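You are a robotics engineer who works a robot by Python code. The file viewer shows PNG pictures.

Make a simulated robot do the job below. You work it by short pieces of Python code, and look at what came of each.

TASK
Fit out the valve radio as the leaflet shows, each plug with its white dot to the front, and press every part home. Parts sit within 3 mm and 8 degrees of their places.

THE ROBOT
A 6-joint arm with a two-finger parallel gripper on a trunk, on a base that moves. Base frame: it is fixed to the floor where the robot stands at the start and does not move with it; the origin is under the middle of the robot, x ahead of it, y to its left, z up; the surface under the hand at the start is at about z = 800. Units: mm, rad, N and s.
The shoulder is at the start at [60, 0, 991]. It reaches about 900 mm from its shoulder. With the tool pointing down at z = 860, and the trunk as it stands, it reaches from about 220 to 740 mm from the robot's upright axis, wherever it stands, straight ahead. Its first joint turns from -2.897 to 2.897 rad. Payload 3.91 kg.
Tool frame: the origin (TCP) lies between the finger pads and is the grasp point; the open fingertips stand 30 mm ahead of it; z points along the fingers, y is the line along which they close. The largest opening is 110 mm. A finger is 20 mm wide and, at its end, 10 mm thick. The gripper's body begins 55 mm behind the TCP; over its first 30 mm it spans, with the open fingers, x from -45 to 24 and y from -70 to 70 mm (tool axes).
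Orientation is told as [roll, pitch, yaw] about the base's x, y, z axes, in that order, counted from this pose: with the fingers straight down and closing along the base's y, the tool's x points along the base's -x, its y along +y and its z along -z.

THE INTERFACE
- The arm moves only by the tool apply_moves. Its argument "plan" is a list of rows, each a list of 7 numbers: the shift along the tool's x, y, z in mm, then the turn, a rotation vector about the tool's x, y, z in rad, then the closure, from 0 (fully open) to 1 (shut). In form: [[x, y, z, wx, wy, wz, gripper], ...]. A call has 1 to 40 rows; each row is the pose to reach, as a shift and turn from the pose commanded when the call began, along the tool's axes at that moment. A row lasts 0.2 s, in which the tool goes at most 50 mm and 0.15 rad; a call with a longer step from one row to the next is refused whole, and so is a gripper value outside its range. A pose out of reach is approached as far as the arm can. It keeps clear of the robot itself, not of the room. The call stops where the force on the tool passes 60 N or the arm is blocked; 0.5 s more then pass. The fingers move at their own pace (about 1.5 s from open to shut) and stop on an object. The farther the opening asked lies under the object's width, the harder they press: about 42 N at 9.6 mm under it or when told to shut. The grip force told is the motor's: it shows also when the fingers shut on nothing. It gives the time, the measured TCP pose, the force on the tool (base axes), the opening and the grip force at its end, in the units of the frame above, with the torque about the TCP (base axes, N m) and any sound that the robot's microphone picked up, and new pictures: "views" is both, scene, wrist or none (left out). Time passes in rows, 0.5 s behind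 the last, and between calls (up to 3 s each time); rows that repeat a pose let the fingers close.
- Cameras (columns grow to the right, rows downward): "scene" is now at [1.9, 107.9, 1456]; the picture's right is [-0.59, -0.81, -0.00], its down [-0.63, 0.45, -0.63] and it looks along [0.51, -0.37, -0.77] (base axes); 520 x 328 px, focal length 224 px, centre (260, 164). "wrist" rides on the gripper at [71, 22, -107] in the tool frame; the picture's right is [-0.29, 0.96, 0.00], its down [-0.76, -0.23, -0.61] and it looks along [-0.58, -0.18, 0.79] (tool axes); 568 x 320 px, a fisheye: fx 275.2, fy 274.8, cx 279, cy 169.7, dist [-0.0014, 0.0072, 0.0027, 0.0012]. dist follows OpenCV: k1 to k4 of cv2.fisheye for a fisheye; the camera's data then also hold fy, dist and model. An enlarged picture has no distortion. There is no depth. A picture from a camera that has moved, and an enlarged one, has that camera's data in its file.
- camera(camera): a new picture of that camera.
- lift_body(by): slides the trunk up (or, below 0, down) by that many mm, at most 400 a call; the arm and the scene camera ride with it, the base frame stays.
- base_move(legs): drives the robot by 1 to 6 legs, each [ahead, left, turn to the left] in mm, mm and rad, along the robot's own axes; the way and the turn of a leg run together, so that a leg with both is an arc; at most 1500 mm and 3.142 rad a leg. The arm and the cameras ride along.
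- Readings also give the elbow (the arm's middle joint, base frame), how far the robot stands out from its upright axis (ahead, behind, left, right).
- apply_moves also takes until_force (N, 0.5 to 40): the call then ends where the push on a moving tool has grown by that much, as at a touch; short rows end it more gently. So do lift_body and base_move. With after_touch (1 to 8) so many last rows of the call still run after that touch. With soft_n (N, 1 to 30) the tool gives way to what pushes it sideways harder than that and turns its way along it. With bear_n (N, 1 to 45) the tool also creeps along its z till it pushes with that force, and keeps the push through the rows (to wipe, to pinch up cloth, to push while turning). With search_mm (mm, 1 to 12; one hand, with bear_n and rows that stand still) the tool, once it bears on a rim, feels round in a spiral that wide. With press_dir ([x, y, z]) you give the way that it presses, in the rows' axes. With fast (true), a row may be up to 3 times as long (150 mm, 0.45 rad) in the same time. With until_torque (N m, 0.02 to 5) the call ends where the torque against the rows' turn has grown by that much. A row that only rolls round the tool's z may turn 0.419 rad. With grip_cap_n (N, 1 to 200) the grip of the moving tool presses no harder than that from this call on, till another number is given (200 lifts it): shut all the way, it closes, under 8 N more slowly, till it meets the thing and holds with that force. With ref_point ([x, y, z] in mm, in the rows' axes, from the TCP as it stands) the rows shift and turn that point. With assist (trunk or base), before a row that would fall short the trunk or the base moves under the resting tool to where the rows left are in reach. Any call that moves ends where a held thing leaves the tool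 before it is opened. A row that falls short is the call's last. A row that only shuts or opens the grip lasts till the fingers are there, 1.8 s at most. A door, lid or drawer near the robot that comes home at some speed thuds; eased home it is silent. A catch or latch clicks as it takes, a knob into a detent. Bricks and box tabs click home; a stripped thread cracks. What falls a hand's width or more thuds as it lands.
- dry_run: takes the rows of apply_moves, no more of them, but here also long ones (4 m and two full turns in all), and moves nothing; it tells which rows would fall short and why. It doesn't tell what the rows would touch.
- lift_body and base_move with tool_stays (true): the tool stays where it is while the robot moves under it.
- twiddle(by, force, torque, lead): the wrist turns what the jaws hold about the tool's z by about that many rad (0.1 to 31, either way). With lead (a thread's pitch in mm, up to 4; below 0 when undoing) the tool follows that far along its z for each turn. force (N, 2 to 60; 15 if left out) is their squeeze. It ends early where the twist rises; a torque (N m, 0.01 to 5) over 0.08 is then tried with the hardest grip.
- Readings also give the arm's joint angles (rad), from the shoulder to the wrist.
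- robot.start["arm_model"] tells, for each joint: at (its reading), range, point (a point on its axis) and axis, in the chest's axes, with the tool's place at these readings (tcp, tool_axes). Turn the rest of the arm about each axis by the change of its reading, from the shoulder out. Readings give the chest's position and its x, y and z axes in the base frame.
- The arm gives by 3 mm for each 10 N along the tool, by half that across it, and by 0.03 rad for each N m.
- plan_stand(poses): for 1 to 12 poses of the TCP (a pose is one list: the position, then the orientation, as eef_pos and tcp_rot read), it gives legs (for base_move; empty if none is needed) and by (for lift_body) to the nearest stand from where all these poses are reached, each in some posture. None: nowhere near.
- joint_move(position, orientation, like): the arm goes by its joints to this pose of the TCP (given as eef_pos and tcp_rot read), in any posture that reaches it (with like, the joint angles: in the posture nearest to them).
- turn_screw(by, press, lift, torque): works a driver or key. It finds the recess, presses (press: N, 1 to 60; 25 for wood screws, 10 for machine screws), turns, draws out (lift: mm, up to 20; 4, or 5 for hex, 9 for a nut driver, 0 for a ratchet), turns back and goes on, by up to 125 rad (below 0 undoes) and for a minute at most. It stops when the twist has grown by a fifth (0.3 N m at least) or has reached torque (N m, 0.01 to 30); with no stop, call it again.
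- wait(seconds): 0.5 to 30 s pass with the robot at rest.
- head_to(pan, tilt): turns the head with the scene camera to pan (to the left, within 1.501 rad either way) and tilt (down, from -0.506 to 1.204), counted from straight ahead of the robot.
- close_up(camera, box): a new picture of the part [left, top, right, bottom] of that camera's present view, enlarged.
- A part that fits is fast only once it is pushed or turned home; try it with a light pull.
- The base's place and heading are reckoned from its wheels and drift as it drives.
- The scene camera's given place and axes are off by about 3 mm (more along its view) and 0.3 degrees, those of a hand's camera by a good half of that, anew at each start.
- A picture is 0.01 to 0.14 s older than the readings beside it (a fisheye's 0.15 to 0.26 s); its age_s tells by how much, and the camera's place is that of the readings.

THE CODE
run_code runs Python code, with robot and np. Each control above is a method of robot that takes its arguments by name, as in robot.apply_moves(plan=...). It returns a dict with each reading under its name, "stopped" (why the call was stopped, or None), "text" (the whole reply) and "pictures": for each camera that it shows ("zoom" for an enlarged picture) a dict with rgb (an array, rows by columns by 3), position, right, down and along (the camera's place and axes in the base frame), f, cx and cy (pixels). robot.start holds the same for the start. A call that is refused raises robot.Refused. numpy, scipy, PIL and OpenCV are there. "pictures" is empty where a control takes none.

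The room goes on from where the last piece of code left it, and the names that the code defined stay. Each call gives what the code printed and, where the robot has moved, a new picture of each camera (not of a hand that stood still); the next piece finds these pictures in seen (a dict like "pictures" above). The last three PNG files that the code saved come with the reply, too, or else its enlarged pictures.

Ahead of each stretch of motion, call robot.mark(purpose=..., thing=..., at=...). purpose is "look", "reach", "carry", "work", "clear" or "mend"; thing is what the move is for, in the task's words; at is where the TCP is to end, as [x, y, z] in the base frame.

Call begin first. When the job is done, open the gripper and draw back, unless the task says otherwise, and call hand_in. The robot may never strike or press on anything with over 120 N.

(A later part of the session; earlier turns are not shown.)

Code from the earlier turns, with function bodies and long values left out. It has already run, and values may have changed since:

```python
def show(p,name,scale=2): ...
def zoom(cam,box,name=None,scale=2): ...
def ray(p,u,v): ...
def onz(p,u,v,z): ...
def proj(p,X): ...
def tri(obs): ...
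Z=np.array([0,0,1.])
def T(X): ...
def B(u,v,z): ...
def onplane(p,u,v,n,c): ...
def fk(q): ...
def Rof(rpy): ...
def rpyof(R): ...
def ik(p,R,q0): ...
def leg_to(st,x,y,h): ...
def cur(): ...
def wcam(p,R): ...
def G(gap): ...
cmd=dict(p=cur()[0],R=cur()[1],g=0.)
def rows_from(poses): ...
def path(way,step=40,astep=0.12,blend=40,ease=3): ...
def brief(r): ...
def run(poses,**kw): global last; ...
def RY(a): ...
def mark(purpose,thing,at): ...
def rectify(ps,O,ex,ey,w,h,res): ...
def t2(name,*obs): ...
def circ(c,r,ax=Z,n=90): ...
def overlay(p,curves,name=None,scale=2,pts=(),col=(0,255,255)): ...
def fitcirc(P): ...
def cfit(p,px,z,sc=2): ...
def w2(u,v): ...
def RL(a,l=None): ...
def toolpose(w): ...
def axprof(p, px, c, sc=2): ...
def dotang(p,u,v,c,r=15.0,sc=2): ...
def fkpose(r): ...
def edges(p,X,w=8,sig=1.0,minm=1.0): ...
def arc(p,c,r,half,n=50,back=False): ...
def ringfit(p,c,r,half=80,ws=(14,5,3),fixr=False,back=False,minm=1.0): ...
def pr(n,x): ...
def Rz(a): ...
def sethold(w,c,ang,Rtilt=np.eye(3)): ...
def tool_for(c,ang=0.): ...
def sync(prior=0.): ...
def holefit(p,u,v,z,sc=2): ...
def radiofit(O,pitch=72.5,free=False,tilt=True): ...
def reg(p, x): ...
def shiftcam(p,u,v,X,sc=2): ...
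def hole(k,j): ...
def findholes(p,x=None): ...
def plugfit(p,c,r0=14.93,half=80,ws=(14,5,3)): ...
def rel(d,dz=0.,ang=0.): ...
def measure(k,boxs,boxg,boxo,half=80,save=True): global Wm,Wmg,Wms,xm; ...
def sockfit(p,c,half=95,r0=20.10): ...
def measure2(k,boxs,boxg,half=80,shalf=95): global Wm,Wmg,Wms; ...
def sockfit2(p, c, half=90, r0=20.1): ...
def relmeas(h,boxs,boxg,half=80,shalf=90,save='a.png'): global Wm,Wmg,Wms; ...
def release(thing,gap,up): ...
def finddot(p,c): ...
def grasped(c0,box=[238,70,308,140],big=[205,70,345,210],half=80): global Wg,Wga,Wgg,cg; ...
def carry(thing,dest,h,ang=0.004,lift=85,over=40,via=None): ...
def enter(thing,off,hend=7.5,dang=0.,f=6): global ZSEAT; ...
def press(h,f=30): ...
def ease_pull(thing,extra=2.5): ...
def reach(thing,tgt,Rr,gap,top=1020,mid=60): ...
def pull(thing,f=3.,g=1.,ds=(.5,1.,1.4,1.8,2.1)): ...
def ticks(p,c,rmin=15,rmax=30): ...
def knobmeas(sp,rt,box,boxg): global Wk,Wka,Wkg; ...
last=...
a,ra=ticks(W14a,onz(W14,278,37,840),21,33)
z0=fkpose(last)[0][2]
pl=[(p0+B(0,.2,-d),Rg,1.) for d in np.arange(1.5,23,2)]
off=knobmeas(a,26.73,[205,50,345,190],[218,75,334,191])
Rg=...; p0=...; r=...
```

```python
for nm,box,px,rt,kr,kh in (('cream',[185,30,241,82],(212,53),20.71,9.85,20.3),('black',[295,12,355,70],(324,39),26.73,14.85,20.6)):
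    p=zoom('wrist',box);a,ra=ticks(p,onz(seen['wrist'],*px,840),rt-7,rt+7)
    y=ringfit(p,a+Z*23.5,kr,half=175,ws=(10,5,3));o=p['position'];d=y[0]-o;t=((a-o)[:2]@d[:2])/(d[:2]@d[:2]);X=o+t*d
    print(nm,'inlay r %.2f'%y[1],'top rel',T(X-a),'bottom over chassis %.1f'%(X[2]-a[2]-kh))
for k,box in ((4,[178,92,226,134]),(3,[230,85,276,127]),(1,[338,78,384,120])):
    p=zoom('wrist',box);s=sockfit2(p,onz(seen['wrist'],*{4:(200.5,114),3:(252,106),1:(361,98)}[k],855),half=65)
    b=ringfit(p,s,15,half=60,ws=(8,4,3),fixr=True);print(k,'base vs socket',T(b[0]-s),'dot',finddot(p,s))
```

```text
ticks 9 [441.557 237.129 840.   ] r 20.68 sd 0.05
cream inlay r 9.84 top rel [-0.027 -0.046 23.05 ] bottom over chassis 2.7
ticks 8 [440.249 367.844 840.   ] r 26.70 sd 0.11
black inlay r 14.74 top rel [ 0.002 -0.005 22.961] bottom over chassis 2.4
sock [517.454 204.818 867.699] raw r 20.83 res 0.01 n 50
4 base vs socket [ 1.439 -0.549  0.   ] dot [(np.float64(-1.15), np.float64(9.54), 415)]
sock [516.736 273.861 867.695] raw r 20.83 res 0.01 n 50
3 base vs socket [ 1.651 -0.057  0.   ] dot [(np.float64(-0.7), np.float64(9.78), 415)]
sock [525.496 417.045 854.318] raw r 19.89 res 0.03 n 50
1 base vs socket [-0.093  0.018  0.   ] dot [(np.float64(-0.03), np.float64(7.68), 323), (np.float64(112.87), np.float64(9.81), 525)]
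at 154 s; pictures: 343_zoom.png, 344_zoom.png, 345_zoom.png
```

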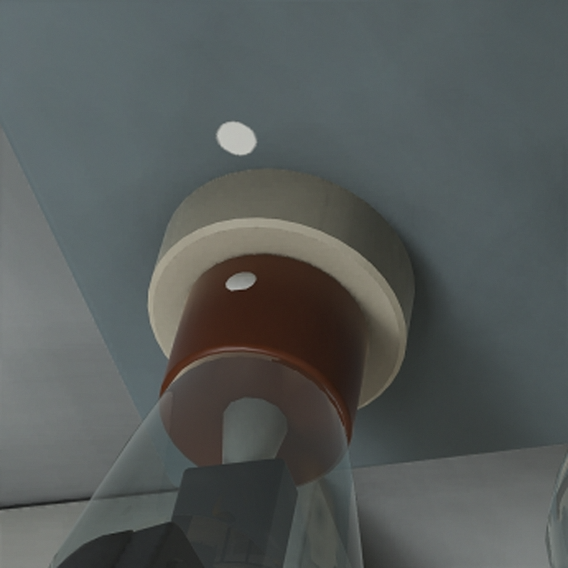

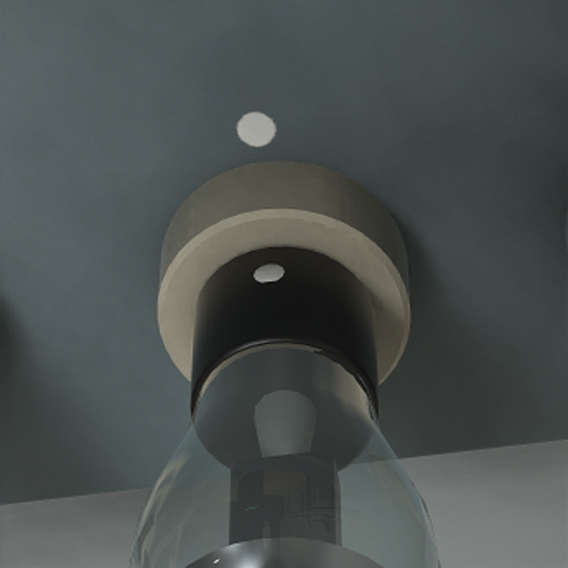

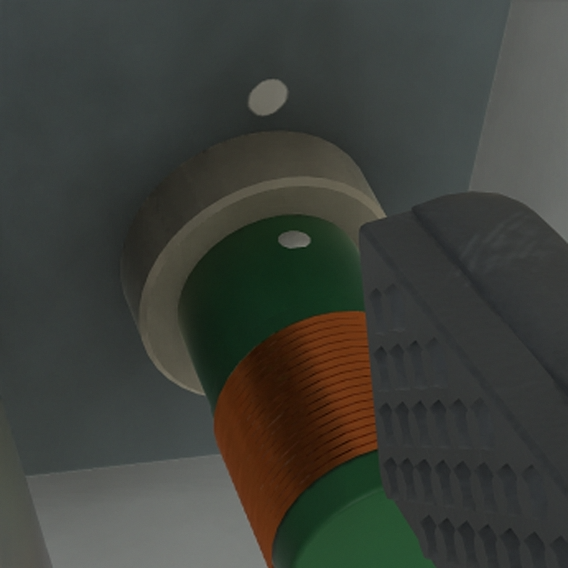

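```python
for k,box,px in ((4,[178,92,226,134],(200.5,114)),(3,[230,85,276,127],(252,106))):
    p=zoom('wrist',box);s=sockfit2(p,onz(seen['wrist'],*px,855),half=65);o=p['position']
    if s[2]>862: s=o+(s-o)*21.1/20.1+Z*1.0
    s=ringfit(p,s,20.1,half=80,ws=(3,2,2),minm=.3)
    b=ringfit(p,s[0],15,half=60,ws=(8,4,3),fixr=True);pr(k,s);print('base vs socket',T(b[0]-s[0]),'dot',finddot(p,s[0]))
    overlay(p,[circ(s[0],20.1),circ(s[0],15)],'f%d.png'%k,1.2)
```

```text
sock [517.39  204.85  867.796] raw r 20.84 res 0.01 n 50
4 [527.407 199.648 854.732] r 20.07 res 0.02 n 47
base vs socket [0.04  0.008 0.   ] dot [(np.float64(0.34), np.float64(7.89), 418)]
sock [516.767 273.856 867.648] raw r 20.91 res 0.01 n 50
3 [526.807 272.084 854.576] r 20.10 res 0.03 n 48
base vs socket [0.17  0.138 0.   ] dot [(np.float64(-0.17), np.float64(8.08), 415)]
at 154 s; pictures: f4.png, f3.png
```

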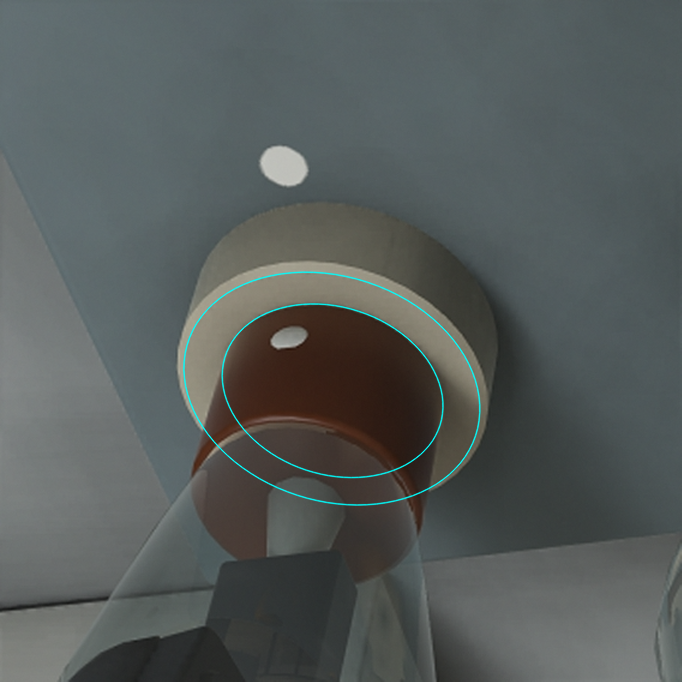

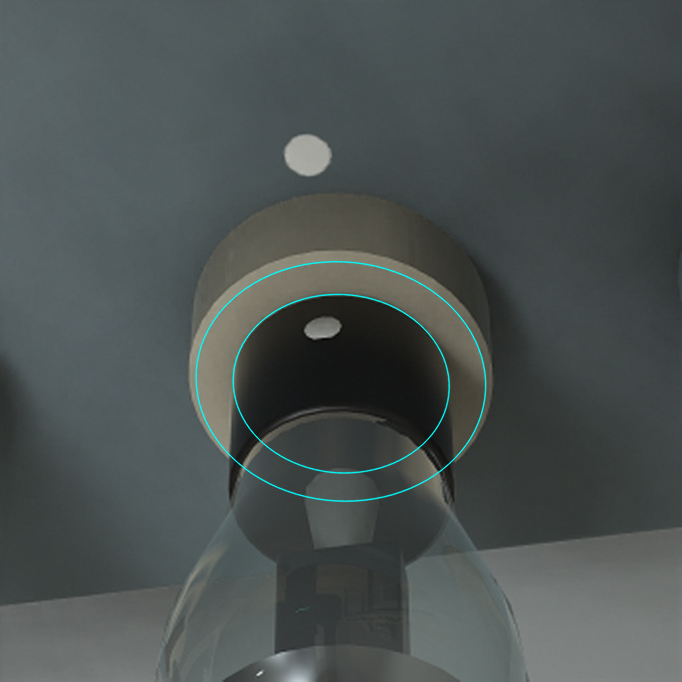

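Request:
hand_in()

```text
Handed in.
```

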